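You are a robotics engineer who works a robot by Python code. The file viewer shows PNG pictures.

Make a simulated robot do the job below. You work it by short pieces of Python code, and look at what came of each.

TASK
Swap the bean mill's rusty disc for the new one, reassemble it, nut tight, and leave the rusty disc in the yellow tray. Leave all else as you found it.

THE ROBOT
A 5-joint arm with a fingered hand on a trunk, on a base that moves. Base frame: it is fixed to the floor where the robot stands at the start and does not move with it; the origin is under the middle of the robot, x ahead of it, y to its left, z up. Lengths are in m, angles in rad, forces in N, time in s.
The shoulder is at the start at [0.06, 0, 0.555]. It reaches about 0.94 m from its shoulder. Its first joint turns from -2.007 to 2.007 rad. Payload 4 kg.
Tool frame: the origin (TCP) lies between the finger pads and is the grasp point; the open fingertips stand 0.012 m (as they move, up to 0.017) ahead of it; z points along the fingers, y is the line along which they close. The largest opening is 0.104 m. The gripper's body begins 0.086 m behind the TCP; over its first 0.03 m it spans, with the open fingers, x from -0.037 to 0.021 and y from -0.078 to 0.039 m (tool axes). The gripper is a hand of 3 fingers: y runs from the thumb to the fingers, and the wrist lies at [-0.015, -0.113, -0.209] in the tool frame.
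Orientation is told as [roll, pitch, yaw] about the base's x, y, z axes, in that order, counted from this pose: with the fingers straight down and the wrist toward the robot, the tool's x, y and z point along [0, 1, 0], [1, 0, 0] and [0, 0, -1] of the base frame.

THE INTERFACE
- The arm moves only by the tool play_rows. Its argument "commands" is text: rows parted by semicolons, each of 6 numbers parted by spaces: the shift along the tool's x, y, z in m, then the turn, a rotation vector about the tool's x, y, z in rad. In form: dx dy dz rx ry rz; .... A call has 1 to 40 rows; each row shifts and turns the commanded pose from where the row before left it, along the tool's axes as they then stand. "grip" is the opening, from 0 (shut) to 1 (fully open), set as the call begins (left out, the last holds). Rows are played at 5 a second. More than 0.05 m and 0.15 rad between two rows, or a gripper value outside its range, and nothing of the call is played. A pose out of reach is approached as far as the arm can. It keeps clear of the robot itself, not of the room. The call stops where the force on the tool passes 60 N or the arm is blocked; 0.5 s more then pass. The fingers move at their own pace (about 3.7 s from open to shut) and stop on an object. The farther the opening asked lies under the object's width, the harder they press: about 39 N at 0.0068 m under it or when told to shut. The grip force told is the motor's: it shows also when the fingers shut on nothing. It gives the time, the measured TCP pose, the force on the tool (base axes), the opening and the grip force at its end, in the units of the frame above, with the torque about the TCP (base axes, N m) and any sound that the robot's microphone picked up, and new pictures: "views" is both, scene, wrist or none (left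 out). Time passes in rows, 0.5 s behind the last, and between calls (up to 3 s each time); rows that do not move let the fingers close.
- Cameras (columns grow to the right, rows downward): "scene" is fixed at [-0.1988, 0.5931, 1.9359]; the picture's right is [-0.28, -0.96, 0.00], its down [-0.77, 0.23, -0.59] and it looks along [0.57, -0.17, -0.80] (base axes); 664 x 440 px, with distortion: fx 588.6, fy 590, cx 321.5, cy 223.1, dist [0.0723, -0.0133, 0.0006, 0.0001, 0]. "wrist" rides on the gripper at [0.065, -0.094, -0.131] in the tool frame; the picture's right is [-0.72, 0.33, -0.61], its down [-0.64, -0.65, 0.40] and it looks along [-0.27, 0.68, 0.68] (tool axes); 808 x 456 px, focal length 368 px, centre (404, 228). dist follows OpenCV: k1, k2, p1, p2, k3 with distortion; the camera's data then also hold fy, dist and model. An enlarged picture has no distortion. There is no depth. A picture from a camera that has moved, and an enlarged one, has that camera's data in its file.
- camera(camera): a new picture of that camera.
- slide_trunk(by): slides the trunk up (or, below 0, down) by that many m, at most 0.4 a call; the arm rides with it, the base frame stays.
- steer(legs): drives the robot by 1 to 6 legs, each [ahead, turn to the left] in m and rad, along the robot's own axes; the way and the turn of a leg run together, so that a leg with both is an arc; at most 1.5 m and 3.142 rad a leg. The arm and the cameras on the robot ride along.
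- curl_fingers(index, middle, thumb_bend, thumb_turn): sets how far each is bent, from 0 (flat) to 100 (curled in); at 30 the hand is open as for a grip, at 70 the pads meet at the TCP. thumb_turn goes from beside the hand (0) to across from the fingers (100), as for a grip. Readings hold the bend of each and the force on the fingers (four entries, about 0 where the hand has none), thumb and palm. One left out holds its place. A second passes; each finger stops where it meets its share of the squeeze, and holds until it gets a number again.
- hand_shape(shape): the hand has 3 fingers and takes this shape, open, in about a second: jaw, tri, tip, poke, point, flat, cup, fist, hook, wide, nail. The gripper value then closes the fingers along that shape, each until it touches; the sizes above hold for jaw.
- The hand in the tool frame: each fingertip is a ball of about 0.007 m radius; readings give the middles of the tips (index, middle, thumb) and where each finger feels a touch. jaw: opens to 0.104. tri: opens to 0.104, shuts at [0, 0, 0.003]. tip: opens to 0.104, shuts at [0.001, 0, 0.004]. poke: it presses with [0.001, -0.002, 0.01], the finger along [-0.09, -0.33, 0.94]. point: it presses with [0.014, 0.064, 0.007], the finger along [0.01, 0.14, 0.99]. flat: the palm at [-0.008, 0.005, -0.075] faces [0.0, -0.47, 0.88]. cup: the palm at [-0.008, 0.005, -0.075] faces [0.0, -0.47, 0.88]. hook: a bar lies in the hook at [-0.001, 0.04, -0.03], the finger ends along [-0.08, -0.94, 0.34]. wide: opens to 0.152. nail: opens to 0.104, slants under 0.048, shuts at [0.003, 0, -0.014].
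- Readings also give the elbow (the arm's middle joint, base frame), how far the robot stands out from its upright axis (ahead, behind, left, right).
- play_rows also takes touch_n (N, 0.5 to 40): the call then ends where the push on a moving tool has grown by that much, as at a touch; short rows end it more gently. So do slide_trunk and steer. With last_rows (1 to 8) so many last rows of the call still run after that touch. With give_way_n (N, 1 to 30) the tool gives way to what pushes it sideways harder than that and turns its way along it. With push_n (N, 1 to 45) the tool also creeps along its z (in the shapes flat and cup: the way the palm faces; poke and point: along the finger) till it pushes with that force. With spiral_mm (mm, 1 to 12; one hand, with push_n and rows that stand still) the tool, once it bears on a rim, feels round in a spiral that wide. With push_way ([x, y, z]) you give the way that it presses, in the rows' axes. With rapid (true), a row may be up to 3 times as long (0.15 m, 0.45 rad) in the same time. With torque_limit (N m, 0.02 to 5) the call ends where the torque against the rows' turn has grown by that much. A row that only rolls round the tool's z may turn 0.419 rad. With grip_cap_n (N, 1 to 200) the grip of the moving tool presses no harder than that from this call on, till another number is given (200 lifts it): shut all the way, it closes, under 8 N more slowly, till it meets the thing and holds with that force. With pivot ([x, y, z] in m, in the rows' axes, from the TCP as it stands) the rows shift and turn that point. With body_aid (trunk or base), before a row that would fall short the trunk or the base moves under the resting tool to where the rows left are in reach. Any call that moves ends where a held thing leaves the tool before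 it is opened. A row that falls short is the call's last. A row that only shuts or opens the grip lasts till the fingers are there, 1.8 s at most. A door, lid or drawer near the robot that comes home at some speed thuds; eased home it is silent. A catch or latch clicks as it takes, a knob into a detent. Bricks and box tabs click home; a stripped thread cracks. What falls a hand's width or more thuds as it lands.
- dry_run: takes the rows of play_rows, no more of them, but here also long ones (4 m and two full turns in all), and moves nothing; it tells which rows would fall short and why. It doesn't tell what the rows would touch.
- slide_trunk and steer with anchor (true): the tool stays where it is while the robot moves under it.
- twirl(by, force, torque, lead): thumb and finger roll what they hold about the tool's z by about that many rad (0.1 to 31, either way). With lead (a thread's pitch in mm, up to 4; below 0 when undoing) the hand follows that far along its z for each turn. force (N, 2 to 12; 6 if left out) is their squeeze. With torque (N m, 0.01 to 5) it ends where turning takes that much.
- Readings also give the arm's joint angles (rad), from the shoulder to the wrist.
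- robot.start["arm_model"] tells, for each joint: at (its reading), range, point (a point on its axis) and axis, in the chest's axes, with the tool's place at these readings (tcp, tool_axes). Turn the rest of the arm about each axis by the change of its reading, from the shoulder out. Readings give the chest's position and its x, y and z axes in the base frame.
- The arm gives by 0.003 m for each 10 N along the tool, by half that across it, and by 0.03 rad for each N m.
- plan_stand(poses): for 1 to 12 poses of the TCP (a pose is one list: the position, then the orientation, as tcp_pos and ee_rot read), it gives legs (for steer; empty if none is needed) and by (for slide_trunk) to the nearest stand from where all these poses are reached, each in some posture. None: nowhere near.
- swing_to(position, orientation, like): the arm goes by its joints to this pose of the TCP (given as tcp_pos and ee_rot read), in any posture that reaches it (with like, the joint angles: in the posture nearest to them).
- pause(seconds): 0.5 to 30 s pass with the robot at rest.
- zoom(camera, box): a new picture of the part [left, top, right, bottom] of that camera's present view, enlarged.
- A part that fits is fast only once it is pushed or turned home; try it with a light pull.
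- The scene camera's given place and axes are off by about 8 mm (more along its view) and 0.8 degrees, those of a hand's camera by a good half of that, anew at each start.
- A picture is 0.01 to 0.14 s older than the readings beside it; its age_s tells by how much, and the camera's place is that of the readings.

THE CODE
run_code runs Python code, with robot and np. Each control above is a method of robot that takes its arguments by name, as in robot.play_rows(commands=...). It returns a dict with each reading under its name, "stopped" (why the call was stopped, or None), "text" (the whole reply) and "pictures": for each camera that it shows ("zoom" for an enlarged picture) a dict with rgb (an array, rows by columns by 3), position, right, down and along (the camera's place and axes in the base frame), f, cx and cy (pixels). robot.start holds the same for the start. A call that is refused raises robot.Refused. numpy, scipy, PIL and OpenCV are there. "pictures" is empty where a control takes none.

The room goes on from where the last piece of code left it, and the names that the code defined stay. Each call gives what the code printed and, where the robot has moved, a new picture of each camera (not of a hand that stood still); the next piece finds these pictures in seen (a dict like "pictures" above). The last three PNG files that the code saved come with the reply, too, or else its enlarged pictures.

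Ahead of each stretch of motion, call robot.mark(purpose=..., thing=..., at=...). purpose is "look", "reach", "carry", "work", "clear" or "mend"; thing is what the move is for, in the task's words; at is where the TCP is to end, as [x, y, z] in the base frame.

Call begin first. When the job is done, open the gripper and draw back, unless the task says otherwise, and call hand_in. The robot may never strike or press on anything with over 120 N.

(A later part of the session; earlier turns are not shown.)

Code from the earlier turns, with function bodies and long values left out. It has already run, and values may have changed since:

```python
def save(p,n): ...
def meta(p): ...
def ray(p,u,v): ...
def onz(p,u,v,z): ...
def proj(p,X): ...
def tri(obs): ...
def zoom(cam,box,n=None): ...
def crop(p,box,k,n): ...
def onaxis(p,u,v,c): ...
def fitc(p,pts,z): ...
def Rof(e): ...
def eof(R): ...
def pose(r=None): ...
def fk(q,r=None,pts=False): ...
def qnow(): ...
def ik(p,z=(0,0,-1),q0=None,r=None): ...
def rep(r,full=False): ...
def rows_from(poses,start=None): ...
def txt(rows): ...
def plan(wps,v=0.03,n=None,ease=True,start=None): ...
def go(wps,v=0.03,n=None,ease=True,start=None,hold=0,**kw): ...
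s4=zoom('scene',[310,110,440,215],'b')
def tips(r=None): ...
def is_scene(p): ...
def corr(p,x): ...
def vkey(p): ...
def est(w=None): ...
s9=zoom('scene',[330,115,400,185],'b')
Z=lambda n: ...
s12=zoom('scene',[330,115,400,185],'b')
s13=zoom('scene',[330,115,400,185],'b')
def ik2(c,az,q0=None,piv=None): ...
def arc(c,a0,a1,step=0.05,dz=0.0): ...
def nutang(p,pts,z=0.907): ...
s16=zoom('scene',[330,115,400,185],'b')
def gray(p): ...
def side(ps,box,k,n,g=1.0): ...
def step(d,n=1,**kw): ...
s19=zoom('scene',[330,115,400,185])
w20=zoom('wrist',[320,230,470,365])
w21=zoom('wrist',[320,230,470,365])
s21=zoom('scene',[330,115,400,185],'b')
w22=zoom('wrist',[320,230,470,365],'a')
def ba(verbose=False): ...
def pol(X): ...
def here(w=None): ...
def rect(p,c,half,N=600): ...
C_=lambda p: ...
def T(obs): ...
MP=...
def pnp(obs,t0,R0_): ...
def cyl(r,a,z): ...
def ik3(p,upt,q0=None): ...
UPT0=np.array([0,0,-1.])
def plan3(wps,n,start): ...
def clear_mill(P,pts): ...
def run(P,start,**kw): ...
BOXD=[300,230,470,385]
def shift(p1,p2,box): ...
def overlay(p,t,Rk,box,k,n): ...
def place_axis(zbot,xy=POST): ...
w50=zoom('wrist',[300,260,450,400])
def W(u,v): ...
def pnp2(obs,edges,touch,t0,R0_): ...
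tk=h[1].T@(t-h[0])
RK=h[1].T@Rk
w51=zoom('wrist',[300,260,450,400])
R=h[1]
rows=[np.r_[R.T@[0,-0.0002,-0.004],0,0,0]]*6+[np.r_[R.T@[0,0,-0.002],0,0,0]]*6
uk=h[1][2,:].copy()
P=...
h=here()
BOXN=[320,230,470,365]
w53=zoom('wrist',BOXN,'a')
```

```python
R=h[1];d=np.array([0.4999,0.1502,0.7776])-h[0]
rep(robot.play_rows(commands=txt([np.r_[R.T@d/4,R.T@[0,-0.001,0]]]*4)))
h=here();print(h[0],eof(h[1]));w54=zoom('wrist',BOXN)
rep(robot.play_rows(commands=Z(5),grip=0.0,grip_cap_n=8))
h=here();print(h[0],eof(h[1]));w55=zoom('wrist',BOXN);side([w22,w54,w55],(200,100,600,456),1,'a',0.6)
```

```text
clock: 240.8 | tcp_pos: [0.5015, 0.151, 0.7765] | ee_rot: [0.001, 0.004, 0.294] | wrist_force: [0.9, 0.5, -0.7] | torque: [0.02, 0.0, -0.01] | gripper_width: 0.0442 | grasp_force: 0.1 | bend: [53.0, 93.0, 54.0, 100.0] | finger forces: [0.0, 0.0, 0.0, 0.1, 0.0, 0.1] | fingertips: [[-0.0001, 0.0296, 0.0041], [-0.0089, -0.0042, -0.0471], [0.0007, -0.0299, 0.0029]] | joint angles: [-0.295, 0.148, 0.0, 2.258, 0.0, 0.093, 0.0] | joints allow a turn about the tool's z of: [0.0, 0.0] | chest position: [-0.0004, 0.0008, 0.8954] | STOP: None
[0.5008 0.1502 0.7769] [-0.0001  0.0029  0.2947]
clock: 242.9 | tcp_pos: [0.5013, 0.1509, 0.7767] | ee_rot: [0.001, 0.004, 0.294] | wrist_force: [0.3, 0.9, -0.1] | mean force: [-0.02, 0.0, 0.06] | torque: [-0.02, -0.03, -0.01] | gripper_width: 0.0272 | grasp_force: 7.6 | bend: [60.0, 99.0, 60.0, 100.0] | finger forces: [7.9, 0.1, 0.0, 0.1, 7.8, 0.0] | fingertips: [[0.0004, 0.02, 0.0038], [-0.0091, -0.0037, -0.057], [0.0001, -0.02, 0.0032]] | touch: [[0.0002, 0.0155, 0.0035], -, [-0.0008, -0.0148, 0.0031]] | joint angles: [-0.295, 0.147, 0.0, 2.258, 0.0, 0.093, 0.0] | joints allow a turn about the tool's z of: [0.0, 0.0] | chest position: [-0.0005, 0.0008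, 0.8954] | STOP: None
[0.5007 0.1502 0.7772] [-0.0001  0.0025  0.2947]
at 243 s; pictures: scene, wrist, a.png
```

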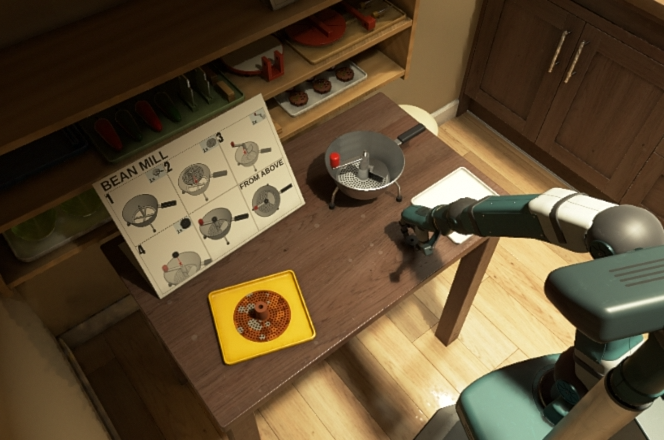

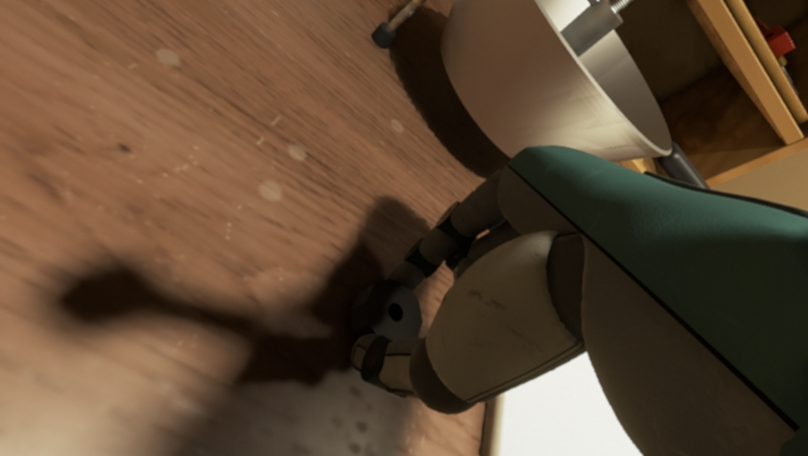

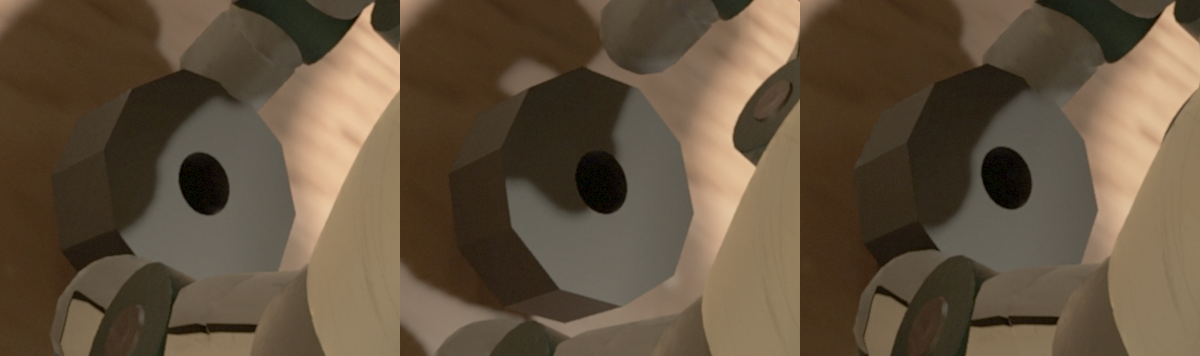

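```python
robot.mark(purpose='carry',thing='nut',at=[0.6995,0.2072,0.909])
go([[0.503,0.151,0.82],[0.55,0.164,0.91],[0.67,0.199,0.942],[0.6994,0.2072,0.925]],v=0.028,start=h)
h=here();print(h[0],eof(h[1]))
w56=zoom('wrist',BOXN);s56=zoom('scene',[330,115,400,185]);side([w21,w56],(100,100,600,456),1,'a',0.6);side([s19,s56,s21],(280,120,400,290),4,'b',0.6)
```

```text
clock: 246.3 | tcp_pos: [0.6992, 0.207, 0.9254] | ee_rot: [-0.001, -0.003, 0.292] | wrist_force: [-0.7, 0.1, 0.7] | torque: [0.0, 0.01, 0.01] | gripper_width: 0.0272 | grasp_force: 8.3 | bend: [60.0, 100.0, 60.0, 100.0] | finger forces: [7.8, 0.0, 0.1, 0.1, 7.8, 0.0] | fingertips: [[0.0004, 0.02, 0.0038], [-0.009, -0.0032, -0.0576], [0.0001, -0.02, 0.0032]] | touch: [[0.0003, 0.0155, 0.0037], -, [-0.0003, -0.0154, 0.0031]] | joint angles: [-0.291, 0.525, 0.0, 1.248, 0.0, 0.717, -0.002] | joints allow a turn about the tool's z of: [0.0, 0.0] | chest position: [-0.0004, 0.0009, 0.8954] | STOP: None
  err mm [-0.2 -0.2  0.4] rot [-0.0001 -0.0032  0.0024]
[0.6991 0.2077 0.9258] [-0.0012 -0.0046  0.2922]
at 246 s; pictures: scene, wrist, a.png, b.png
```

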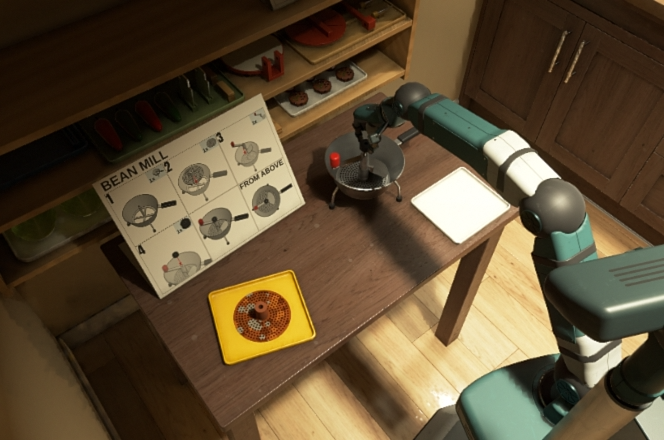

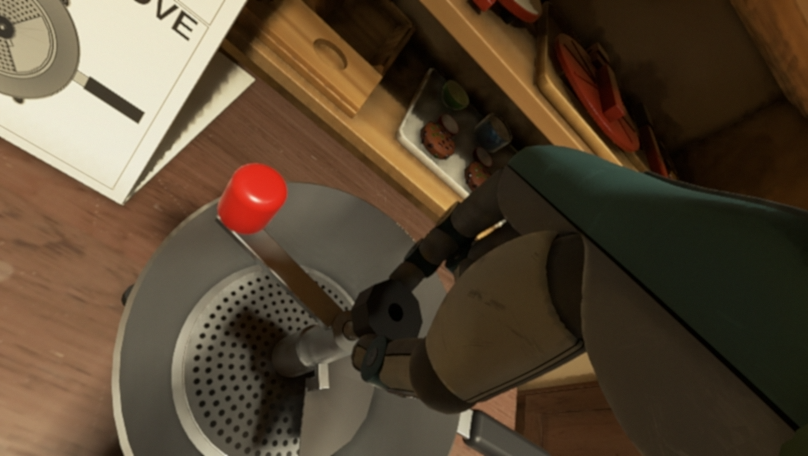

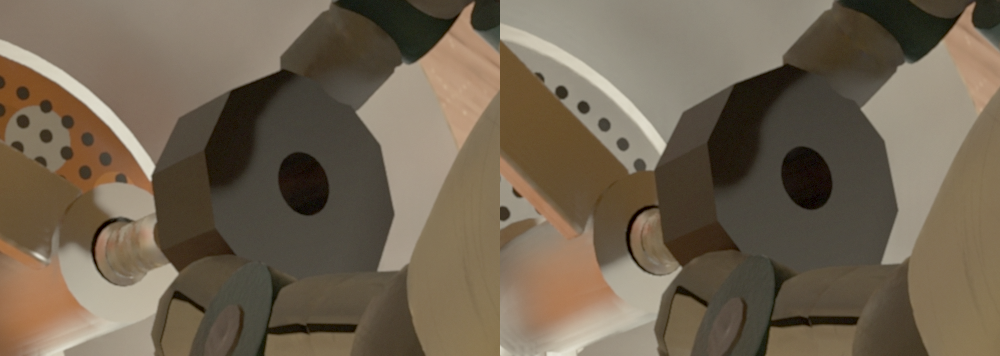

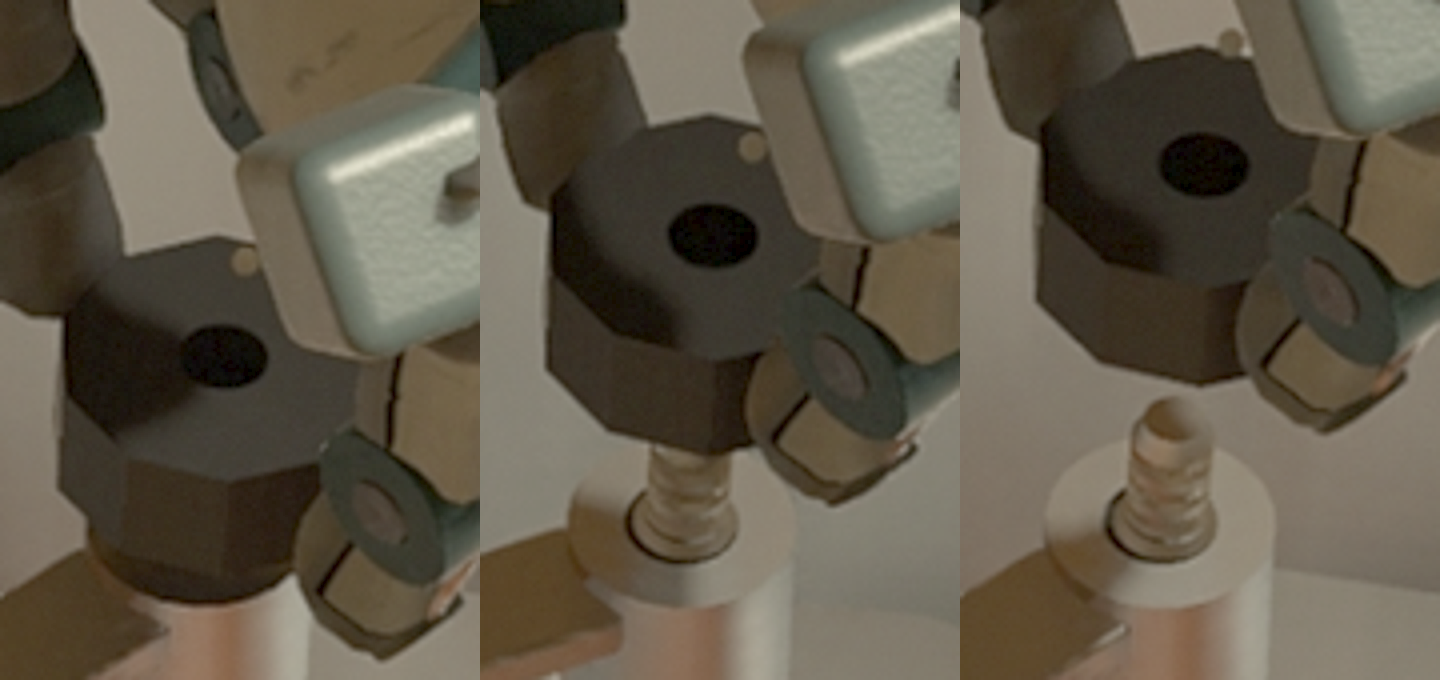

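```python
R=h[1];rows=[np.r_[R.T@[0,-0.00003,-0.002],R.T@[0,0.0003,0]]]*10
r=rep(robot.play_rows(commands=txt(rows),touch_n=2.5))
h=here();print(h[0],eof(h[1]))
w57=zoom('wrist',BOXN);s57=zoom('scene',[330,115,400,185]);side([w20,w57],(100,100,600,456),1,'a',0.6);side([s13,s19,s57],(280,160,390,290),4,'b',0.6)
```

```text
clock: 248.8 | tcp_pos: [0.7004, 0.2076, 0.9079] | ee_rot: [0.0, 0.003, 0.29] | wrist_force: [0.2, 0.1, 0.2] | torque: [0.0, -0.01, 0.04] | gripper_width: 0.0273 | grasp_force: 7.8 | bend: [60.0, 100.0, 60.0, 100.0] | finger forces: [7.8, 0.0, 0.0, 0.0, 8.1, 0.1] | fingertips: [[0.0004, 0.02, 0.0038], [-0.009, -0.0032, -0.0576], [-0.0015, -0.0197, 0.0032]] | touch: [[-0.0003, 0.0148, 0.0039], -, [-0.0016, -0.0152, 0.0033]] | joint angles: [-0.291, 0.539, 0.0, 1.272, 0.0, 0.686, 0.0] | joints allow a turn about the tool's z of: [0.0, 0.0] | chest position: [-0.0005, 0.0007, 0.8954] | stopped in row 10: the force on the tool changed by as much as was asked; the commanded pose now lies on the row's line, as far along as the tool got | STOP: stopped in row 10: the force on the tool changed by as much as was asked; the commanded pose now lies on the row's line, as far along as the tool got
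[0.7    0.2081 0.9081] [-0.      0.0014  0.2902]
at 249 s; pictures: scene, wrist, a.png, b.png
```

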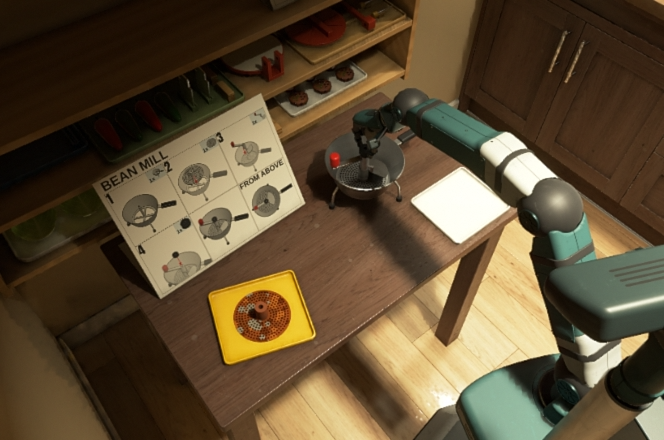

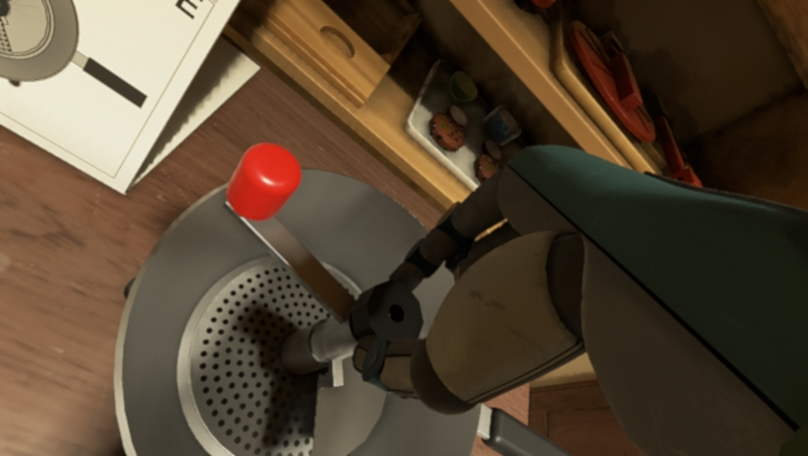

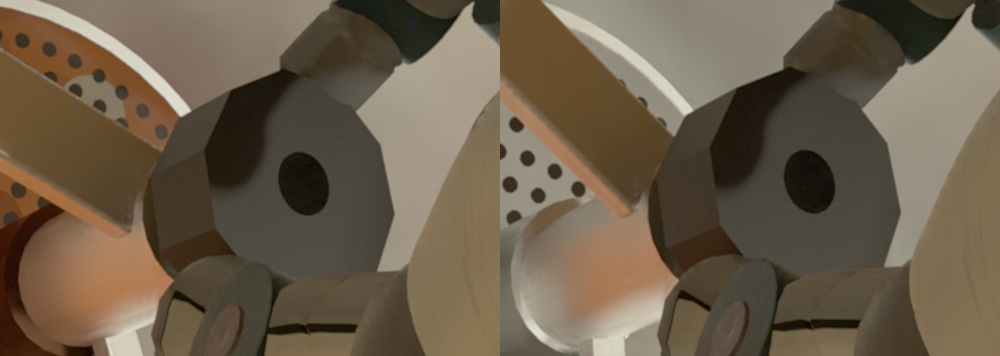

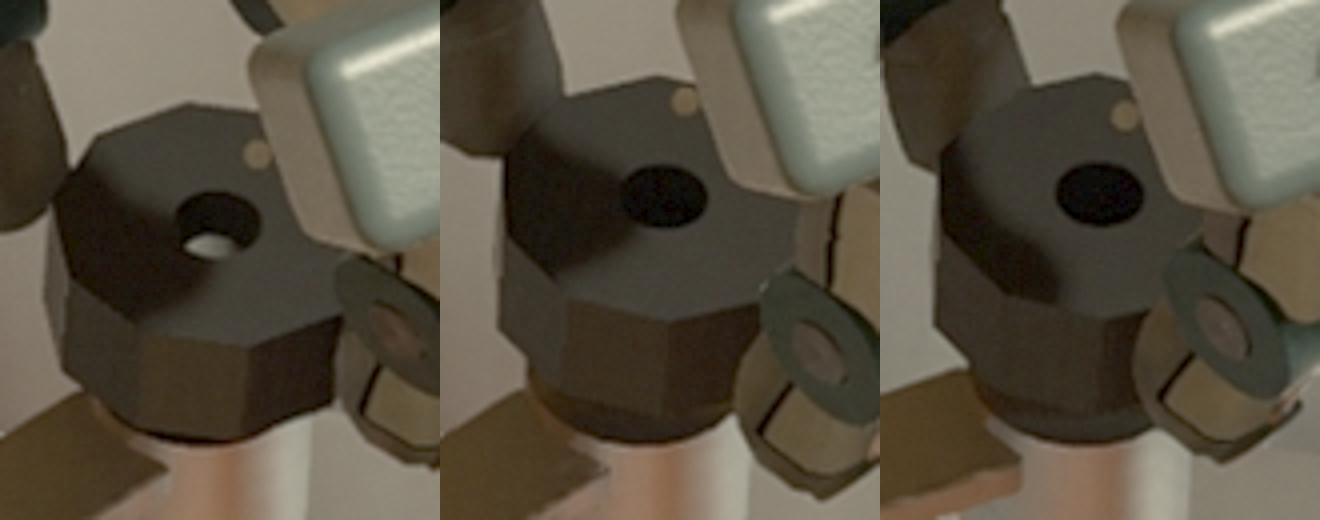

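```python
robot.mark(purpose='work',thing='nut',at=[0.70,0.2075,0.905])
r=rep(robot.twirl(by=6.3,force=6))
h=here();print(h[0],eof(h[1]))
w58=zoom('wrist',BOXN);s58=zoom('scene',[330,115,400,185]);side([w57,w58],(100,100,600,456),1,'a',0.6);side([s13,s57,s58],(280,160,390,290),4,'b',0.6)
```

```text
clock: 269.3 | tcp_pos: [0.7, 0.2079, 0.9084] | ee_rot: [0.0, 0.003, 0.291] | wrist_force: [0.4, 0.3, -0.4] | torque: [-0.01, 0.02, 0.01] | gripper_width: 0.0347 | grasp_force: 0.1 | bend: [58.0, 95.0, 59.0, 100.0] | finger forces: [0.0, 0.1, 0.1, 0.0, 0.1, 0.0] | fingertips: [[0.0073, 0.0233, 0.0044], [-0.0097, -0.0023, -0.052], [-0.0073, -0.0222, 0.0022]] | joint angles: [-0.291, 0.538, 0.0, 1.274, 0.0, 0.686, 0.0] | chest position: [-0.0004, 0.0008, 0.8954] | fingers rolled: 6.248 | strokes: 10 | STOP: None
[0.6995 0.2083 0.9083] [-0.0001  0.0017  0.2908]
at 269 s; pictures: scene, wrist, a.png, b.png
```

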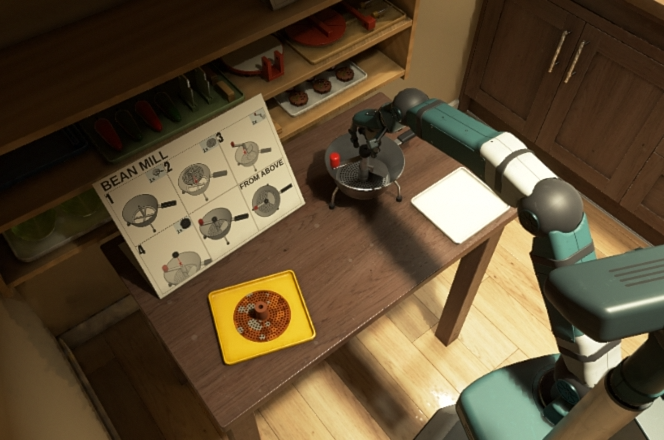

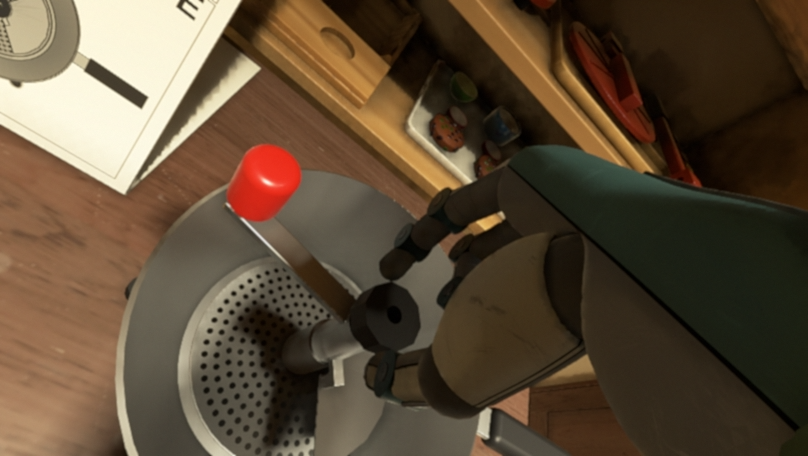

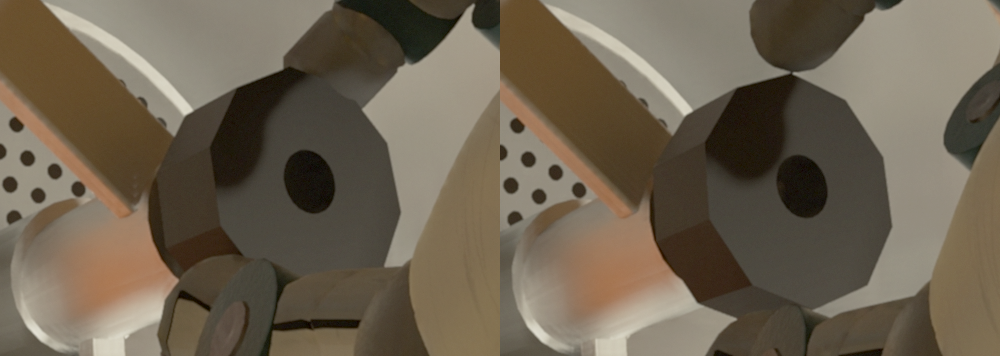

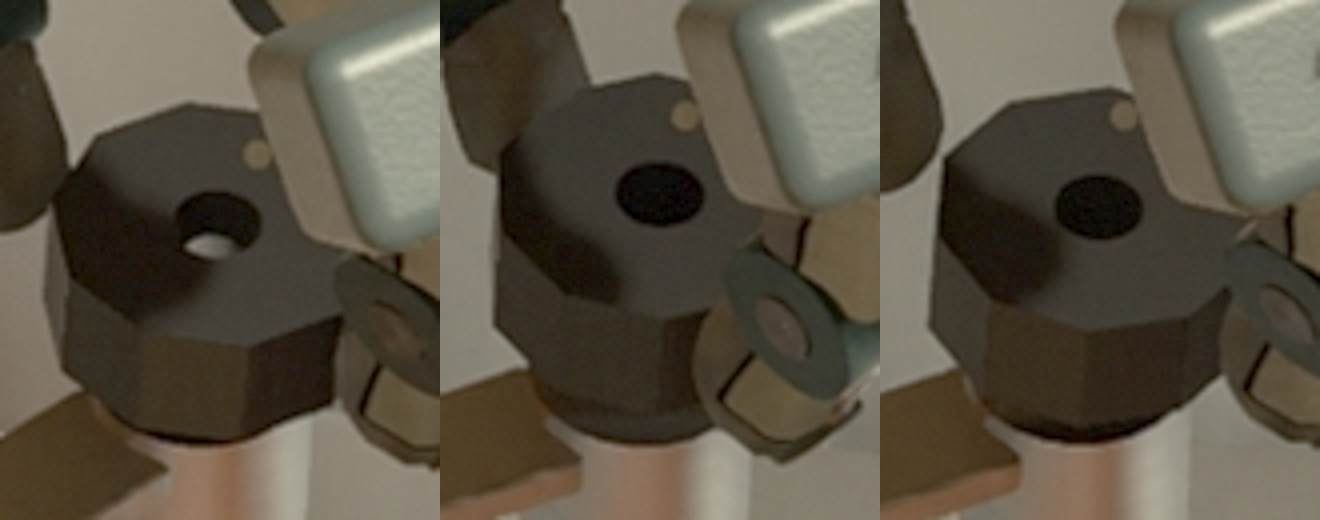

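```python
step([-0.0002,-0.0009,-0.0032])
r=rep(robot.twirl(by=8.5,force=9))
h=here();print(h[0],eof(h[1]))
w59=zoom('wrist',BOXN);s59=zoom('scene',[330,115,400,185]);side([w59],(200,100,600,456),2,'a',0.6);side([s9,s58,s59],(280,160,390,290),4,'b',0.6)
```

```text
clock: 270.0 | tcp_pos: [0.7003, 0.206, 0.906] | ee_rot: [0.0, 0.003, 0.291] | wrist_force: [-0.6, 0.2, -0.3] | torque: [-0.01, -0.03, 0.0] | gripper_width: 0.0366 | grasp_force: 0.0 | bend: [56.0, 93.0, 56.0, 100.0] | finger forces: [0.1, 0.1, 0.1, 0.1, 0.0, 0.1] | fingertips: [[-0.0001, 0.0252, 0.0048], [-0.0092, -0.004, -0.0474], [-0.0005, -0.0253, 0.0022]] | joint angles: [-0.29, 0.538, 0.0, 1.283, 0.0, 0.677, 0.0] | joints allow a turn about the tool's z of: [0.0, 0.0] | chest position: [-0.0005, 0.0008, 0.8954] | STOP: None
clock: 296.7 | tcp_pos: [0.7004, 0.2059, 0.9062] | ee_rot: [0.0, 0.003, 0.29] | wrist_force: [0.1, -0.6, 0.5] | mean force: [0.34, 0.3, 0.0] | torque: [-0.01, 0.0, -0.03] | gripper_width: 0.0371 | grasp_force: 0.1 | bend: [56.0, 95.0, 56.0, 100.0] | finger forces: [0.0, 0.1, 0.0, 0.0, 0.0, 0.1] | fingertips: [[-0.0001, 0.0252, 0.0048], [-0.0093, -0.0032, -0.0508], [0.0005, -0.0252, 0.0019]] | joint angles: [-0.29, 0.538, 0.0, 1.283, 0.0, 0.677, 0.0] | chest position: [-0.0005, 0.0008, 0.8954] | fingers rolled: 7.767 | strokes: 12 | stopped: it turns too hard, or the strokes slip, at about 0.32 N m | STOP: it turns too hard, or the strokes slip, at about 0.32 N m
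[0.6991 0.2067 0.9059] [-0.0003  0.0018  0.2898]
at 297 s; pictures: scene, wrist, a.png, b.png
```

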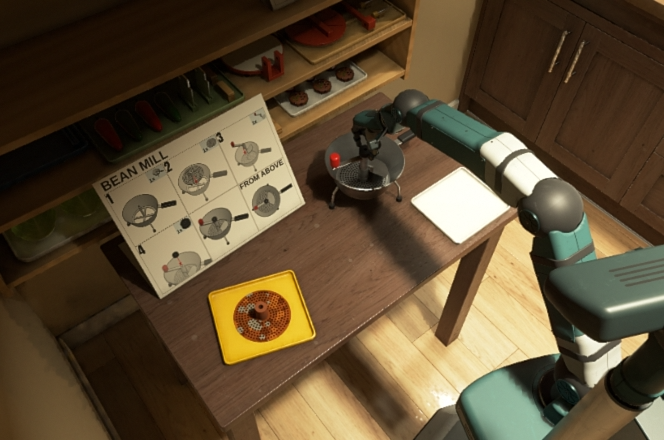

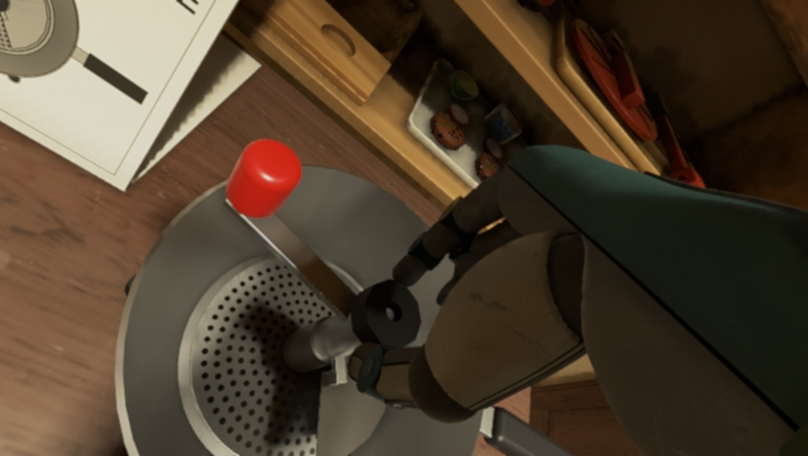

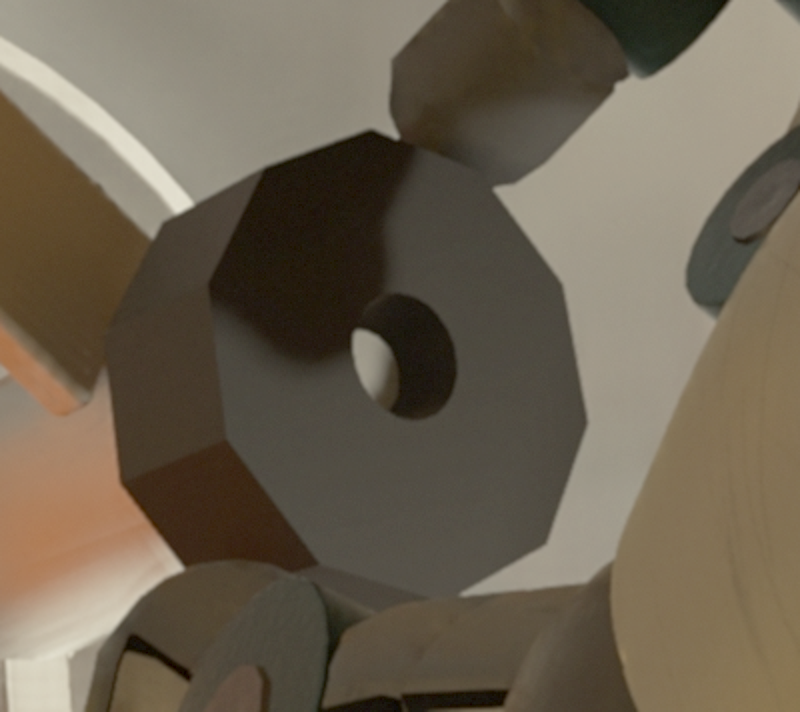

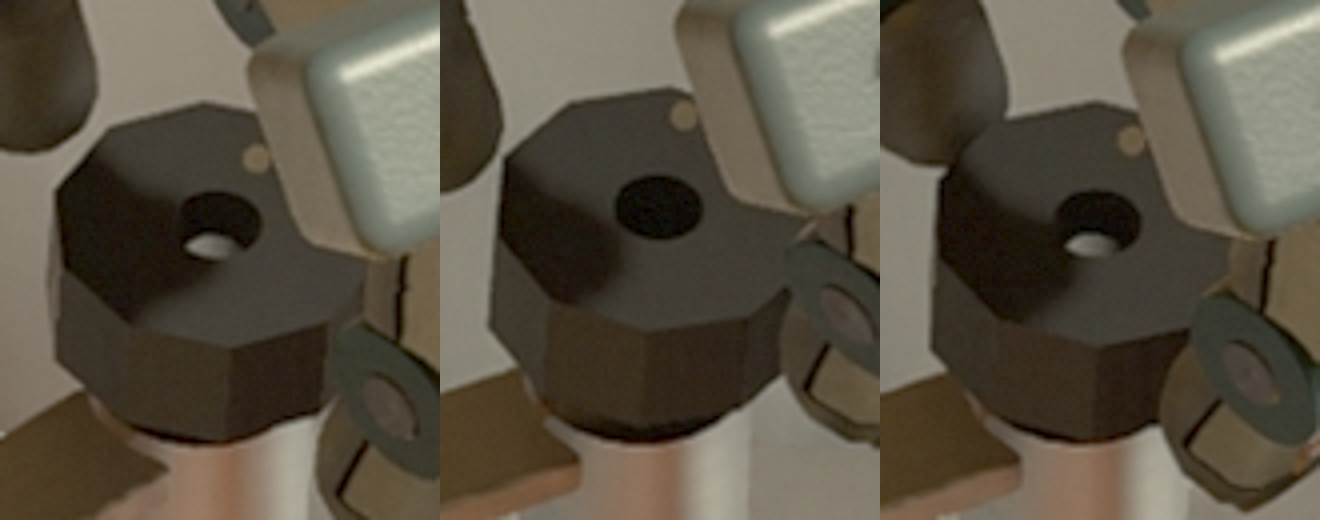

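```python
c59=[(200+u/2,100+v/2) for u,v in [(371,130),(563,285),(587,422),(548,544),(317,565),(226,438),(210,291),(263,170)]]
print(nutang(w59,c59))
for nme,p in (('s9',s9),('s12',s12),('s13',s13),('s16',s16),('s59',s59)):
    print(nme,'hole',shift(s9,p,(326,204,350,216)),'mill',shift(s9,p,(500,300,590,400)))
side([s9,s59],(315,200,355,232),14,'a',0.5)
```

```text
(array([0.7002, 0.2065]), np.float64(0.016), np.float64(17.36478596546879))
s9 hole (array([-0., -0.], dtype=float32), 1.0) mill (array([-0.,  0.], dtype=float32), 1.0)
s12 hole (array([0.08, 0.02], dtype=float32), 0.998) mill (array([-0.01, -0.02], dtype=float32), 1.0)
s13 hole (array([ 0.01, -0.01], dtype=float32), 0.998) mill (array([-0.14,  0.  ], dtype=float32), 0.999)
s16 hole (array([ 0.06, -1.86], dtype=float32), 0.986) mill (array([-0.14, -0.04], dtype=float32), 0.999)
s59 hole (array([-0.03, -0.14], dtype=float32), 0.995) mill (array([-0.03, -0.42], dtype=float32), 0.933)
at 297 s; pictures: a.png
```

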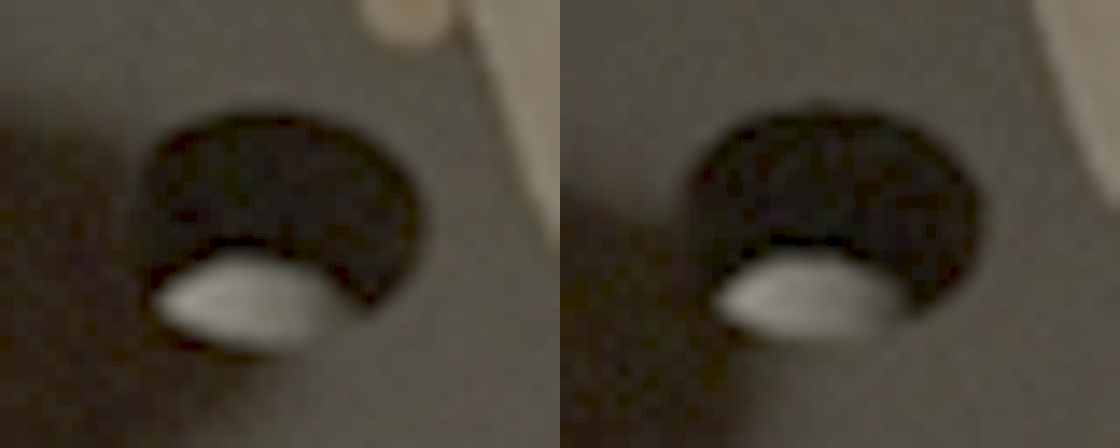

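```python
NC=np.array([0.7003,0.2072,0.9008]);PIV=np.array([0,0.0008,0.004])
q=None;P=[]
for a in np.linspace(0.29,0.618,5)[1:]:
    q,ps=ik2(NC,a,q);P.append(ps)
run(P,h,grip=0.38)
rep(robot.play_rows(commands=Z(6),grip=0.0,grip_cap_n=24))
w60=zoom('wrist',BOXN)
rows,e=arc(NC,0.618,0.26,step=0.03);rep(robot.play_rows(commands=txt(rows),torque_limit=0.45))
w61=zoom('wrist',BOXN);s61=zoom('scene',[330,115,400,185],'c');side([w61],(200,100,600,456),2,'a',0.6);side([s9,s59,s61],(280,160,390,290),4,'b',0.6)
```

```text
max row 0.0012115789277496645 0.10350811209564369
clock: 298.0 | tcp_pos: [0.7007, 0.2075, 0.9046] | ee_rot: [-0.241, -0.001, 0.619] | wrist_force: [-0.1, 0.5, -0.5] | torque: [-0.03, -0.01, -0.02] | gripper_width: 0.0403 | grasp_force: 0.0 | bend: [54.0, 93.0, 53.0, 100.0] | finger forces: [0.0, 0.1, 0.1, 0.0, 0.0, 0.1] | fingertips: [[0.0011, 0.0269, 0.0043], [-0.0084, -0.0036, -0.0472], [0.0002, -0.0281, 0.0019]] | joint angles: [-0.312, 0.522, 0.0, 1.318, 0.0, 0.616, -0.387] | joints allow a turn about the tool's z of: [0.0, 0.0] | chest position: [-0.0003, 0.0008, 0.8954] | STOP: None
  here [0.6995 0.2078 0.9046] err mm [ 0.3937  0.314  -0.1104] rot [ 0.0002 -0.002   0.0009]
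clock: 300.3 | tcp_pos: [0.7002, 0.2077, 0.9049] | ee_rot: [-0.239, -0.002, 0.619] | wrist_force: [-0.9, 1.6, 0.0] | mean force: [-0.01, 0.69, 0.15] | torque: [0.01, 0.03, 0.0] | gripper_width: 0.0262 | grasp_force: 11.2 | bend: [60.0, 100.0, 60.0, 100.0] | finger forces: [10.0, 0.1, 0.0, 0.0, 9.6, 0.0] | fingertips: [[-0.0001, 0.0202, 0.0038], [-0.0081, -0.0024, -0.0581], [-0.0001, -0.0208, 0.0029]] | touch: [[-0.0014, 0.0157, 0.0033], -, [-0.0002, -0.0149, 0.0026]] | joint angles: [-0.312, 0.522, 0.0, 1.318, 0.0, 0.618, -0.386] | joints allow a turn about the tool's z of: [0.0, 0.0] | chest position: [-0.0005, 0.0009, 0.8954] | STOP: None
clock: 303.2 | tcp_pos: [0.6999, 0.2076, 0.9056] | ee_rot: [0.02, 0.001, 0.261] | wrist_force: [-0.4, 2.2, 0.6] | torque: [0.0, 0.01, 0.02] | gripper_width: 0.007 | grasp_force: 0.1 | bend: [71.0, 95.0, 68.0, 100.0] | finger forces: [1.4, 0.0, 0.0, 0.0, 1.1, 0.1] | fingertips: [[0.0028, 0.0073, 0.0032], [-0.0096, -0.0045, -0.0511], [0.0032, -0.0074, 0.001]] | touch: [[-0.0031, 0.0046, 0.0026], -, [-0.0042, -0.0033, 0.0018]] | joint angles: [-0.288, 0.538, 0.0, 1.283, 0.0, 0.675, 0.037] | joints allow a turn about the tool's z of: [0.0, 0.0] | chest position: [-0.0007, 0.001, 0.8954] | stopped in row 12: the held thing left the tool; the commanded pose is now the measured one | STOP: stopped in row 12: the held thing left the tool; the commanded pose is now the measured one
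at 303 s; pictures: scene, wrist, c.png, a.png, b.png
```

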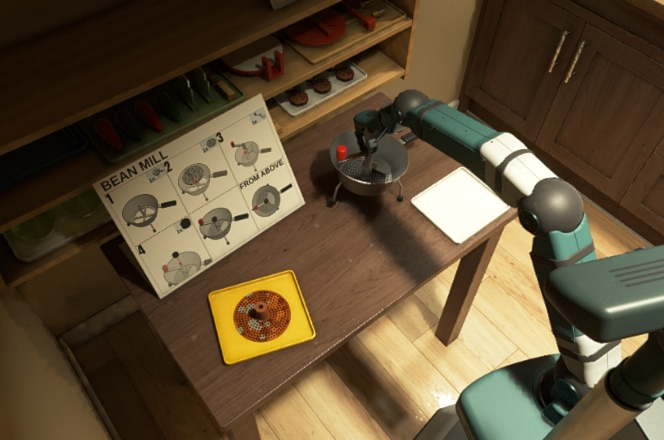

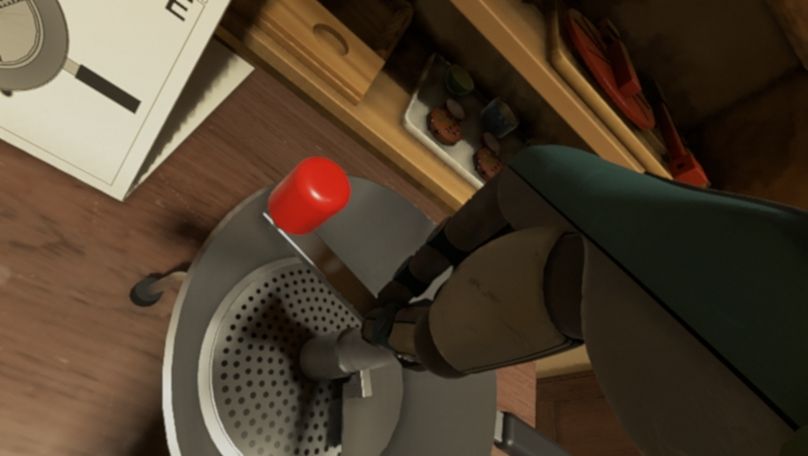

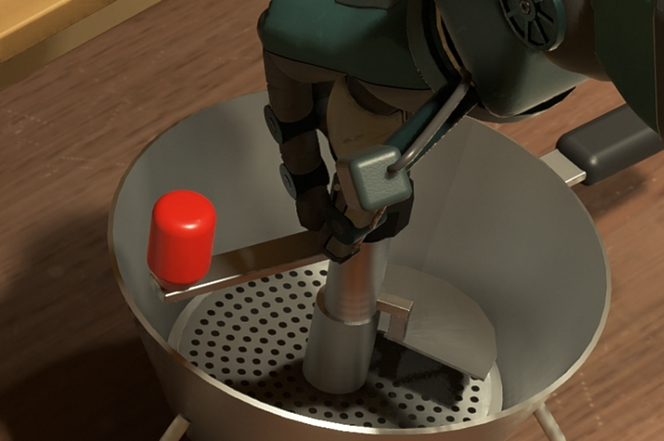

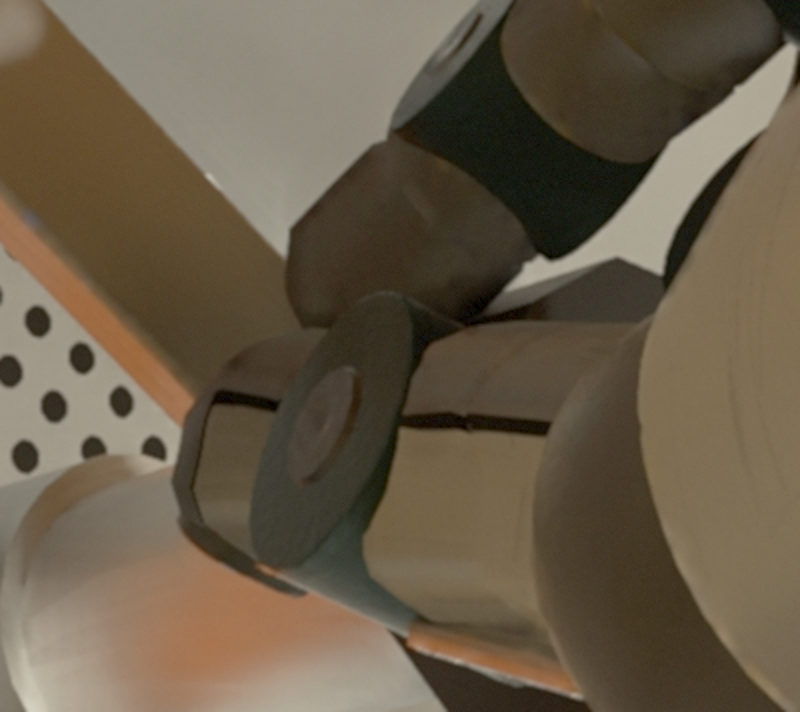

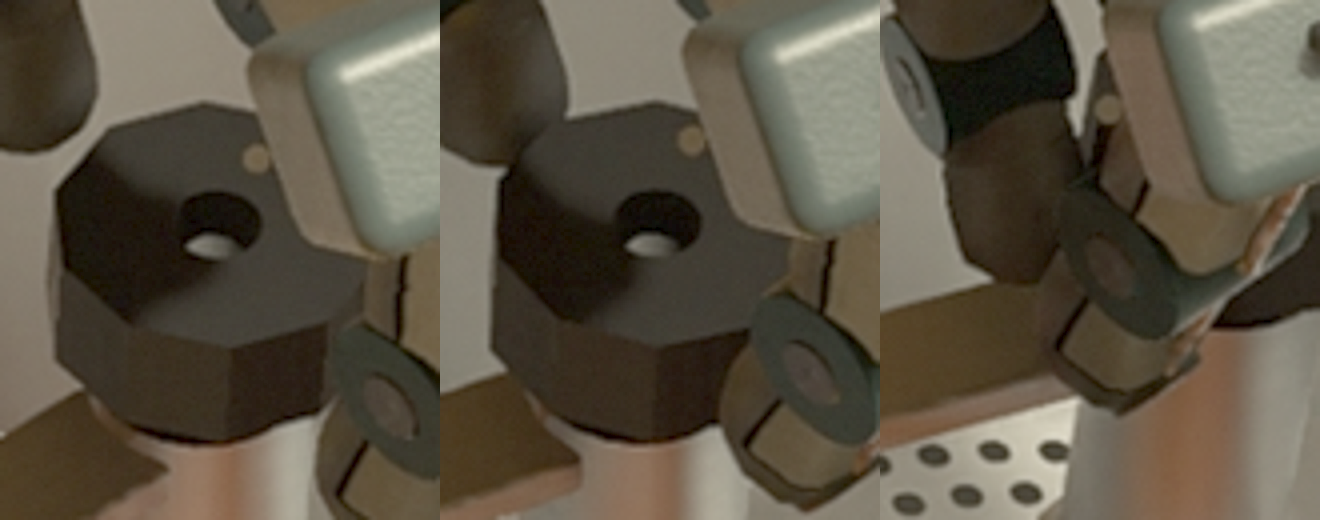

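```python
s62=zoom('scene',[310,110,440,215]);side([s4,s62],(100,30,560,441),2,'a',0.8)
w62=zoom('wrist',[100,140,560,456],'b');h=here();print(h[0],eof(h[1]))
side([w59,w60],(200,100,600,456),2,'c',0.6)
```

```text
[0.6998 0.2077 0.9058] [0.0212 0.0011 0.2598]
at 303 s; pictures: a.png, b.png, c.png
```

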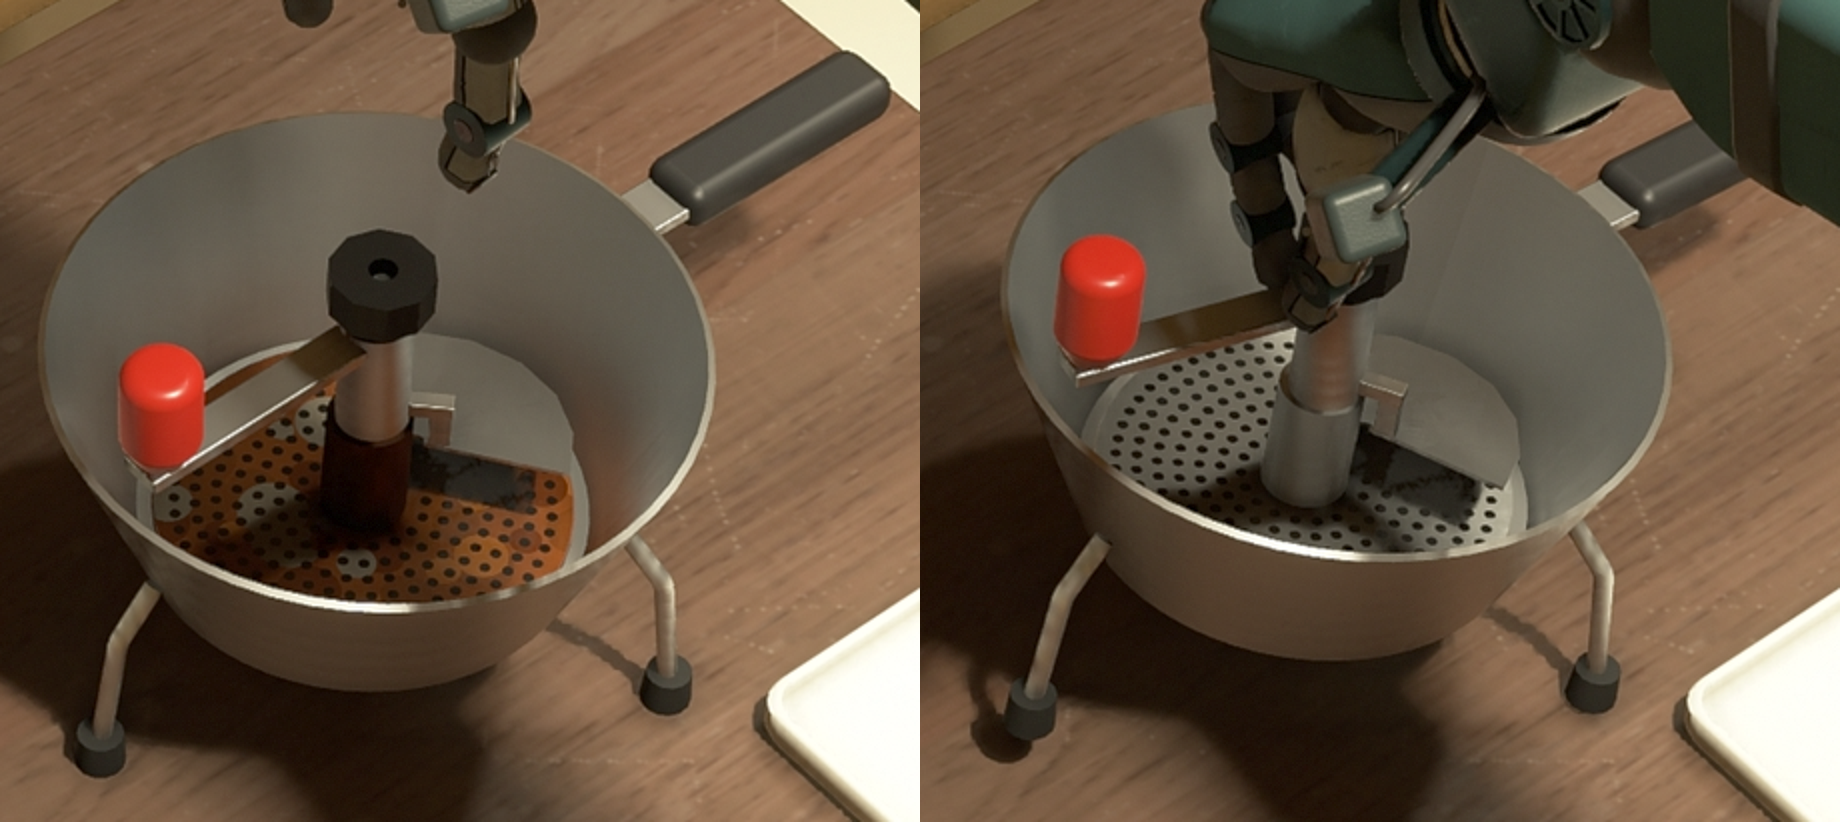

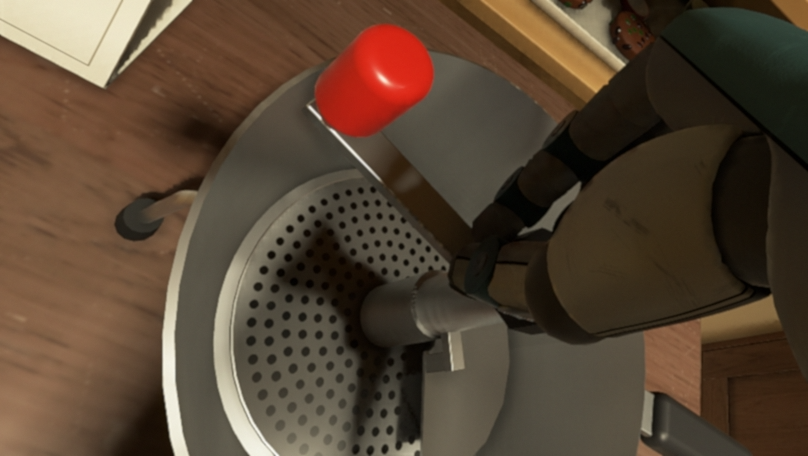

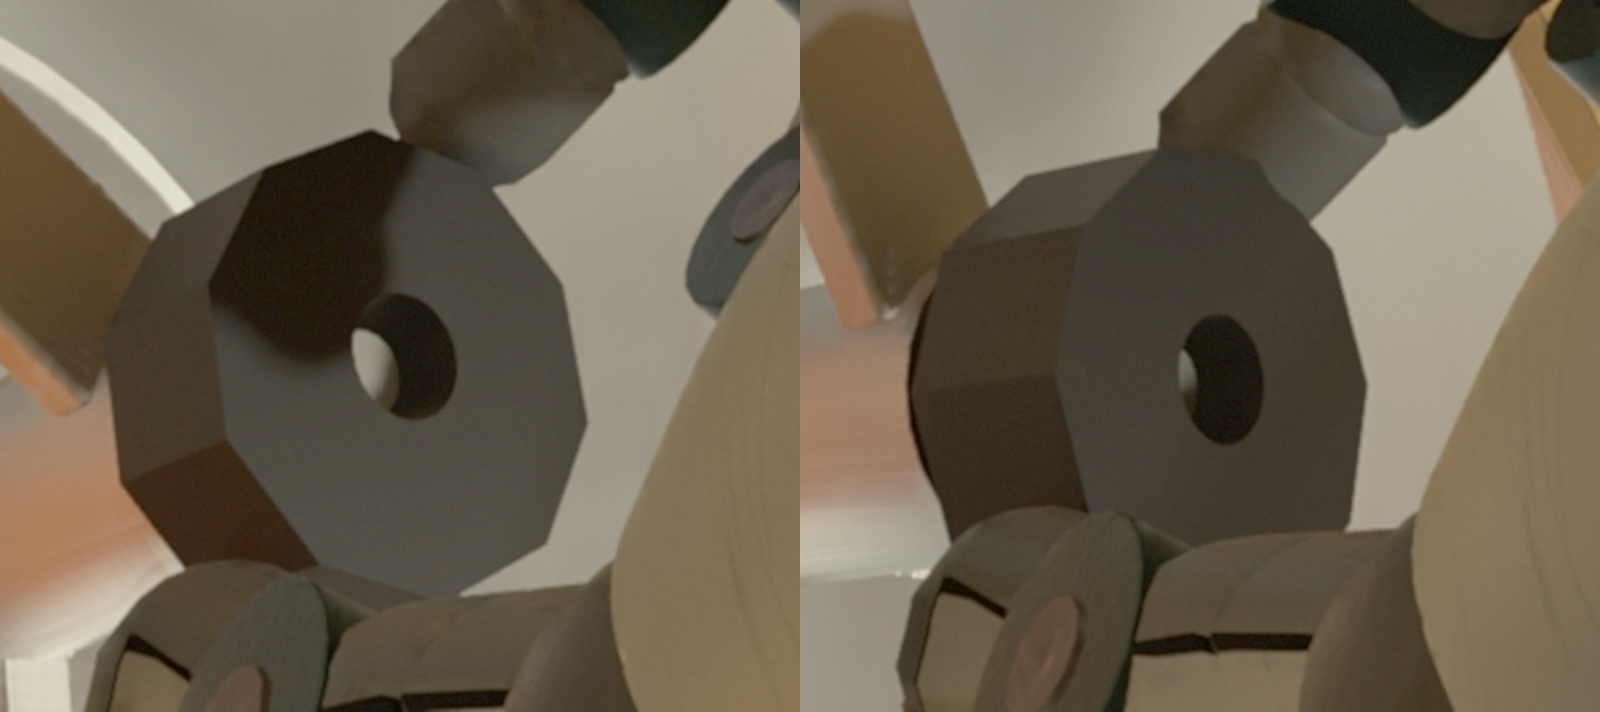

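```python
d=0.023*np.array([np.cos(np.radians(109)),np.sin(np.radians(109)),0])+[0,0,-0.002]
robot.mark(purpose='mend',thing='bean mill',at=list(map(float,h[0]+d)))
go([h[0]+d],n=12,ease=False,start=h)
h=here();print(h[0],eof(h[1]))
s63=zoom('scene',[310,110,440,215]);side([s4,s63],(100,30,560,441),2,'a',0.8)
w63=zoom('wrist',[100,140,560,456],'b');s63b=zoom('scene',[330,115,400,185],'c')
```

```text
clock: 306.5 | tcp_pos: [0.6929, 0.2291, 0.9033] | ee_rot: [0.001, 0.001, 0.324] | wrist_force: [-0.2, 3.1, 0.0] | torque: [0.01, -0.01, -0.02] | gripper_width: 0.0008 | grasp_force: 2.6 | bend: [71.0, 100.0, 73.0, 100.0] | finger forces: [0.0, 0.0, 0.0, 0.0, 0.0, 0.0] | fingertips: [[0.0053, 0.0026, 0.004], [-0.0083, -0.0033, -0.0587], [-0.0037, -0.0026, -0.0003]] | joint angles: [-0.325, 0.541, 0.0, 1.283, 0.0, 0.672, 0.0] | joints allow a turn about the tool's z of: [0.0, 0.0] | chest position: [-0.0003, 0.0011, 0.8954] | STOP: None
  err mm [ 0.5471 -0.3506 -0.4531] rot [0.0006 0.0013 0.0006]
[0.6927 0.2299 0.9036] [0.0001 0.0003 0.3242]
at 307 s; pictures: scene, wrist, a.png, b.png, c.png
```

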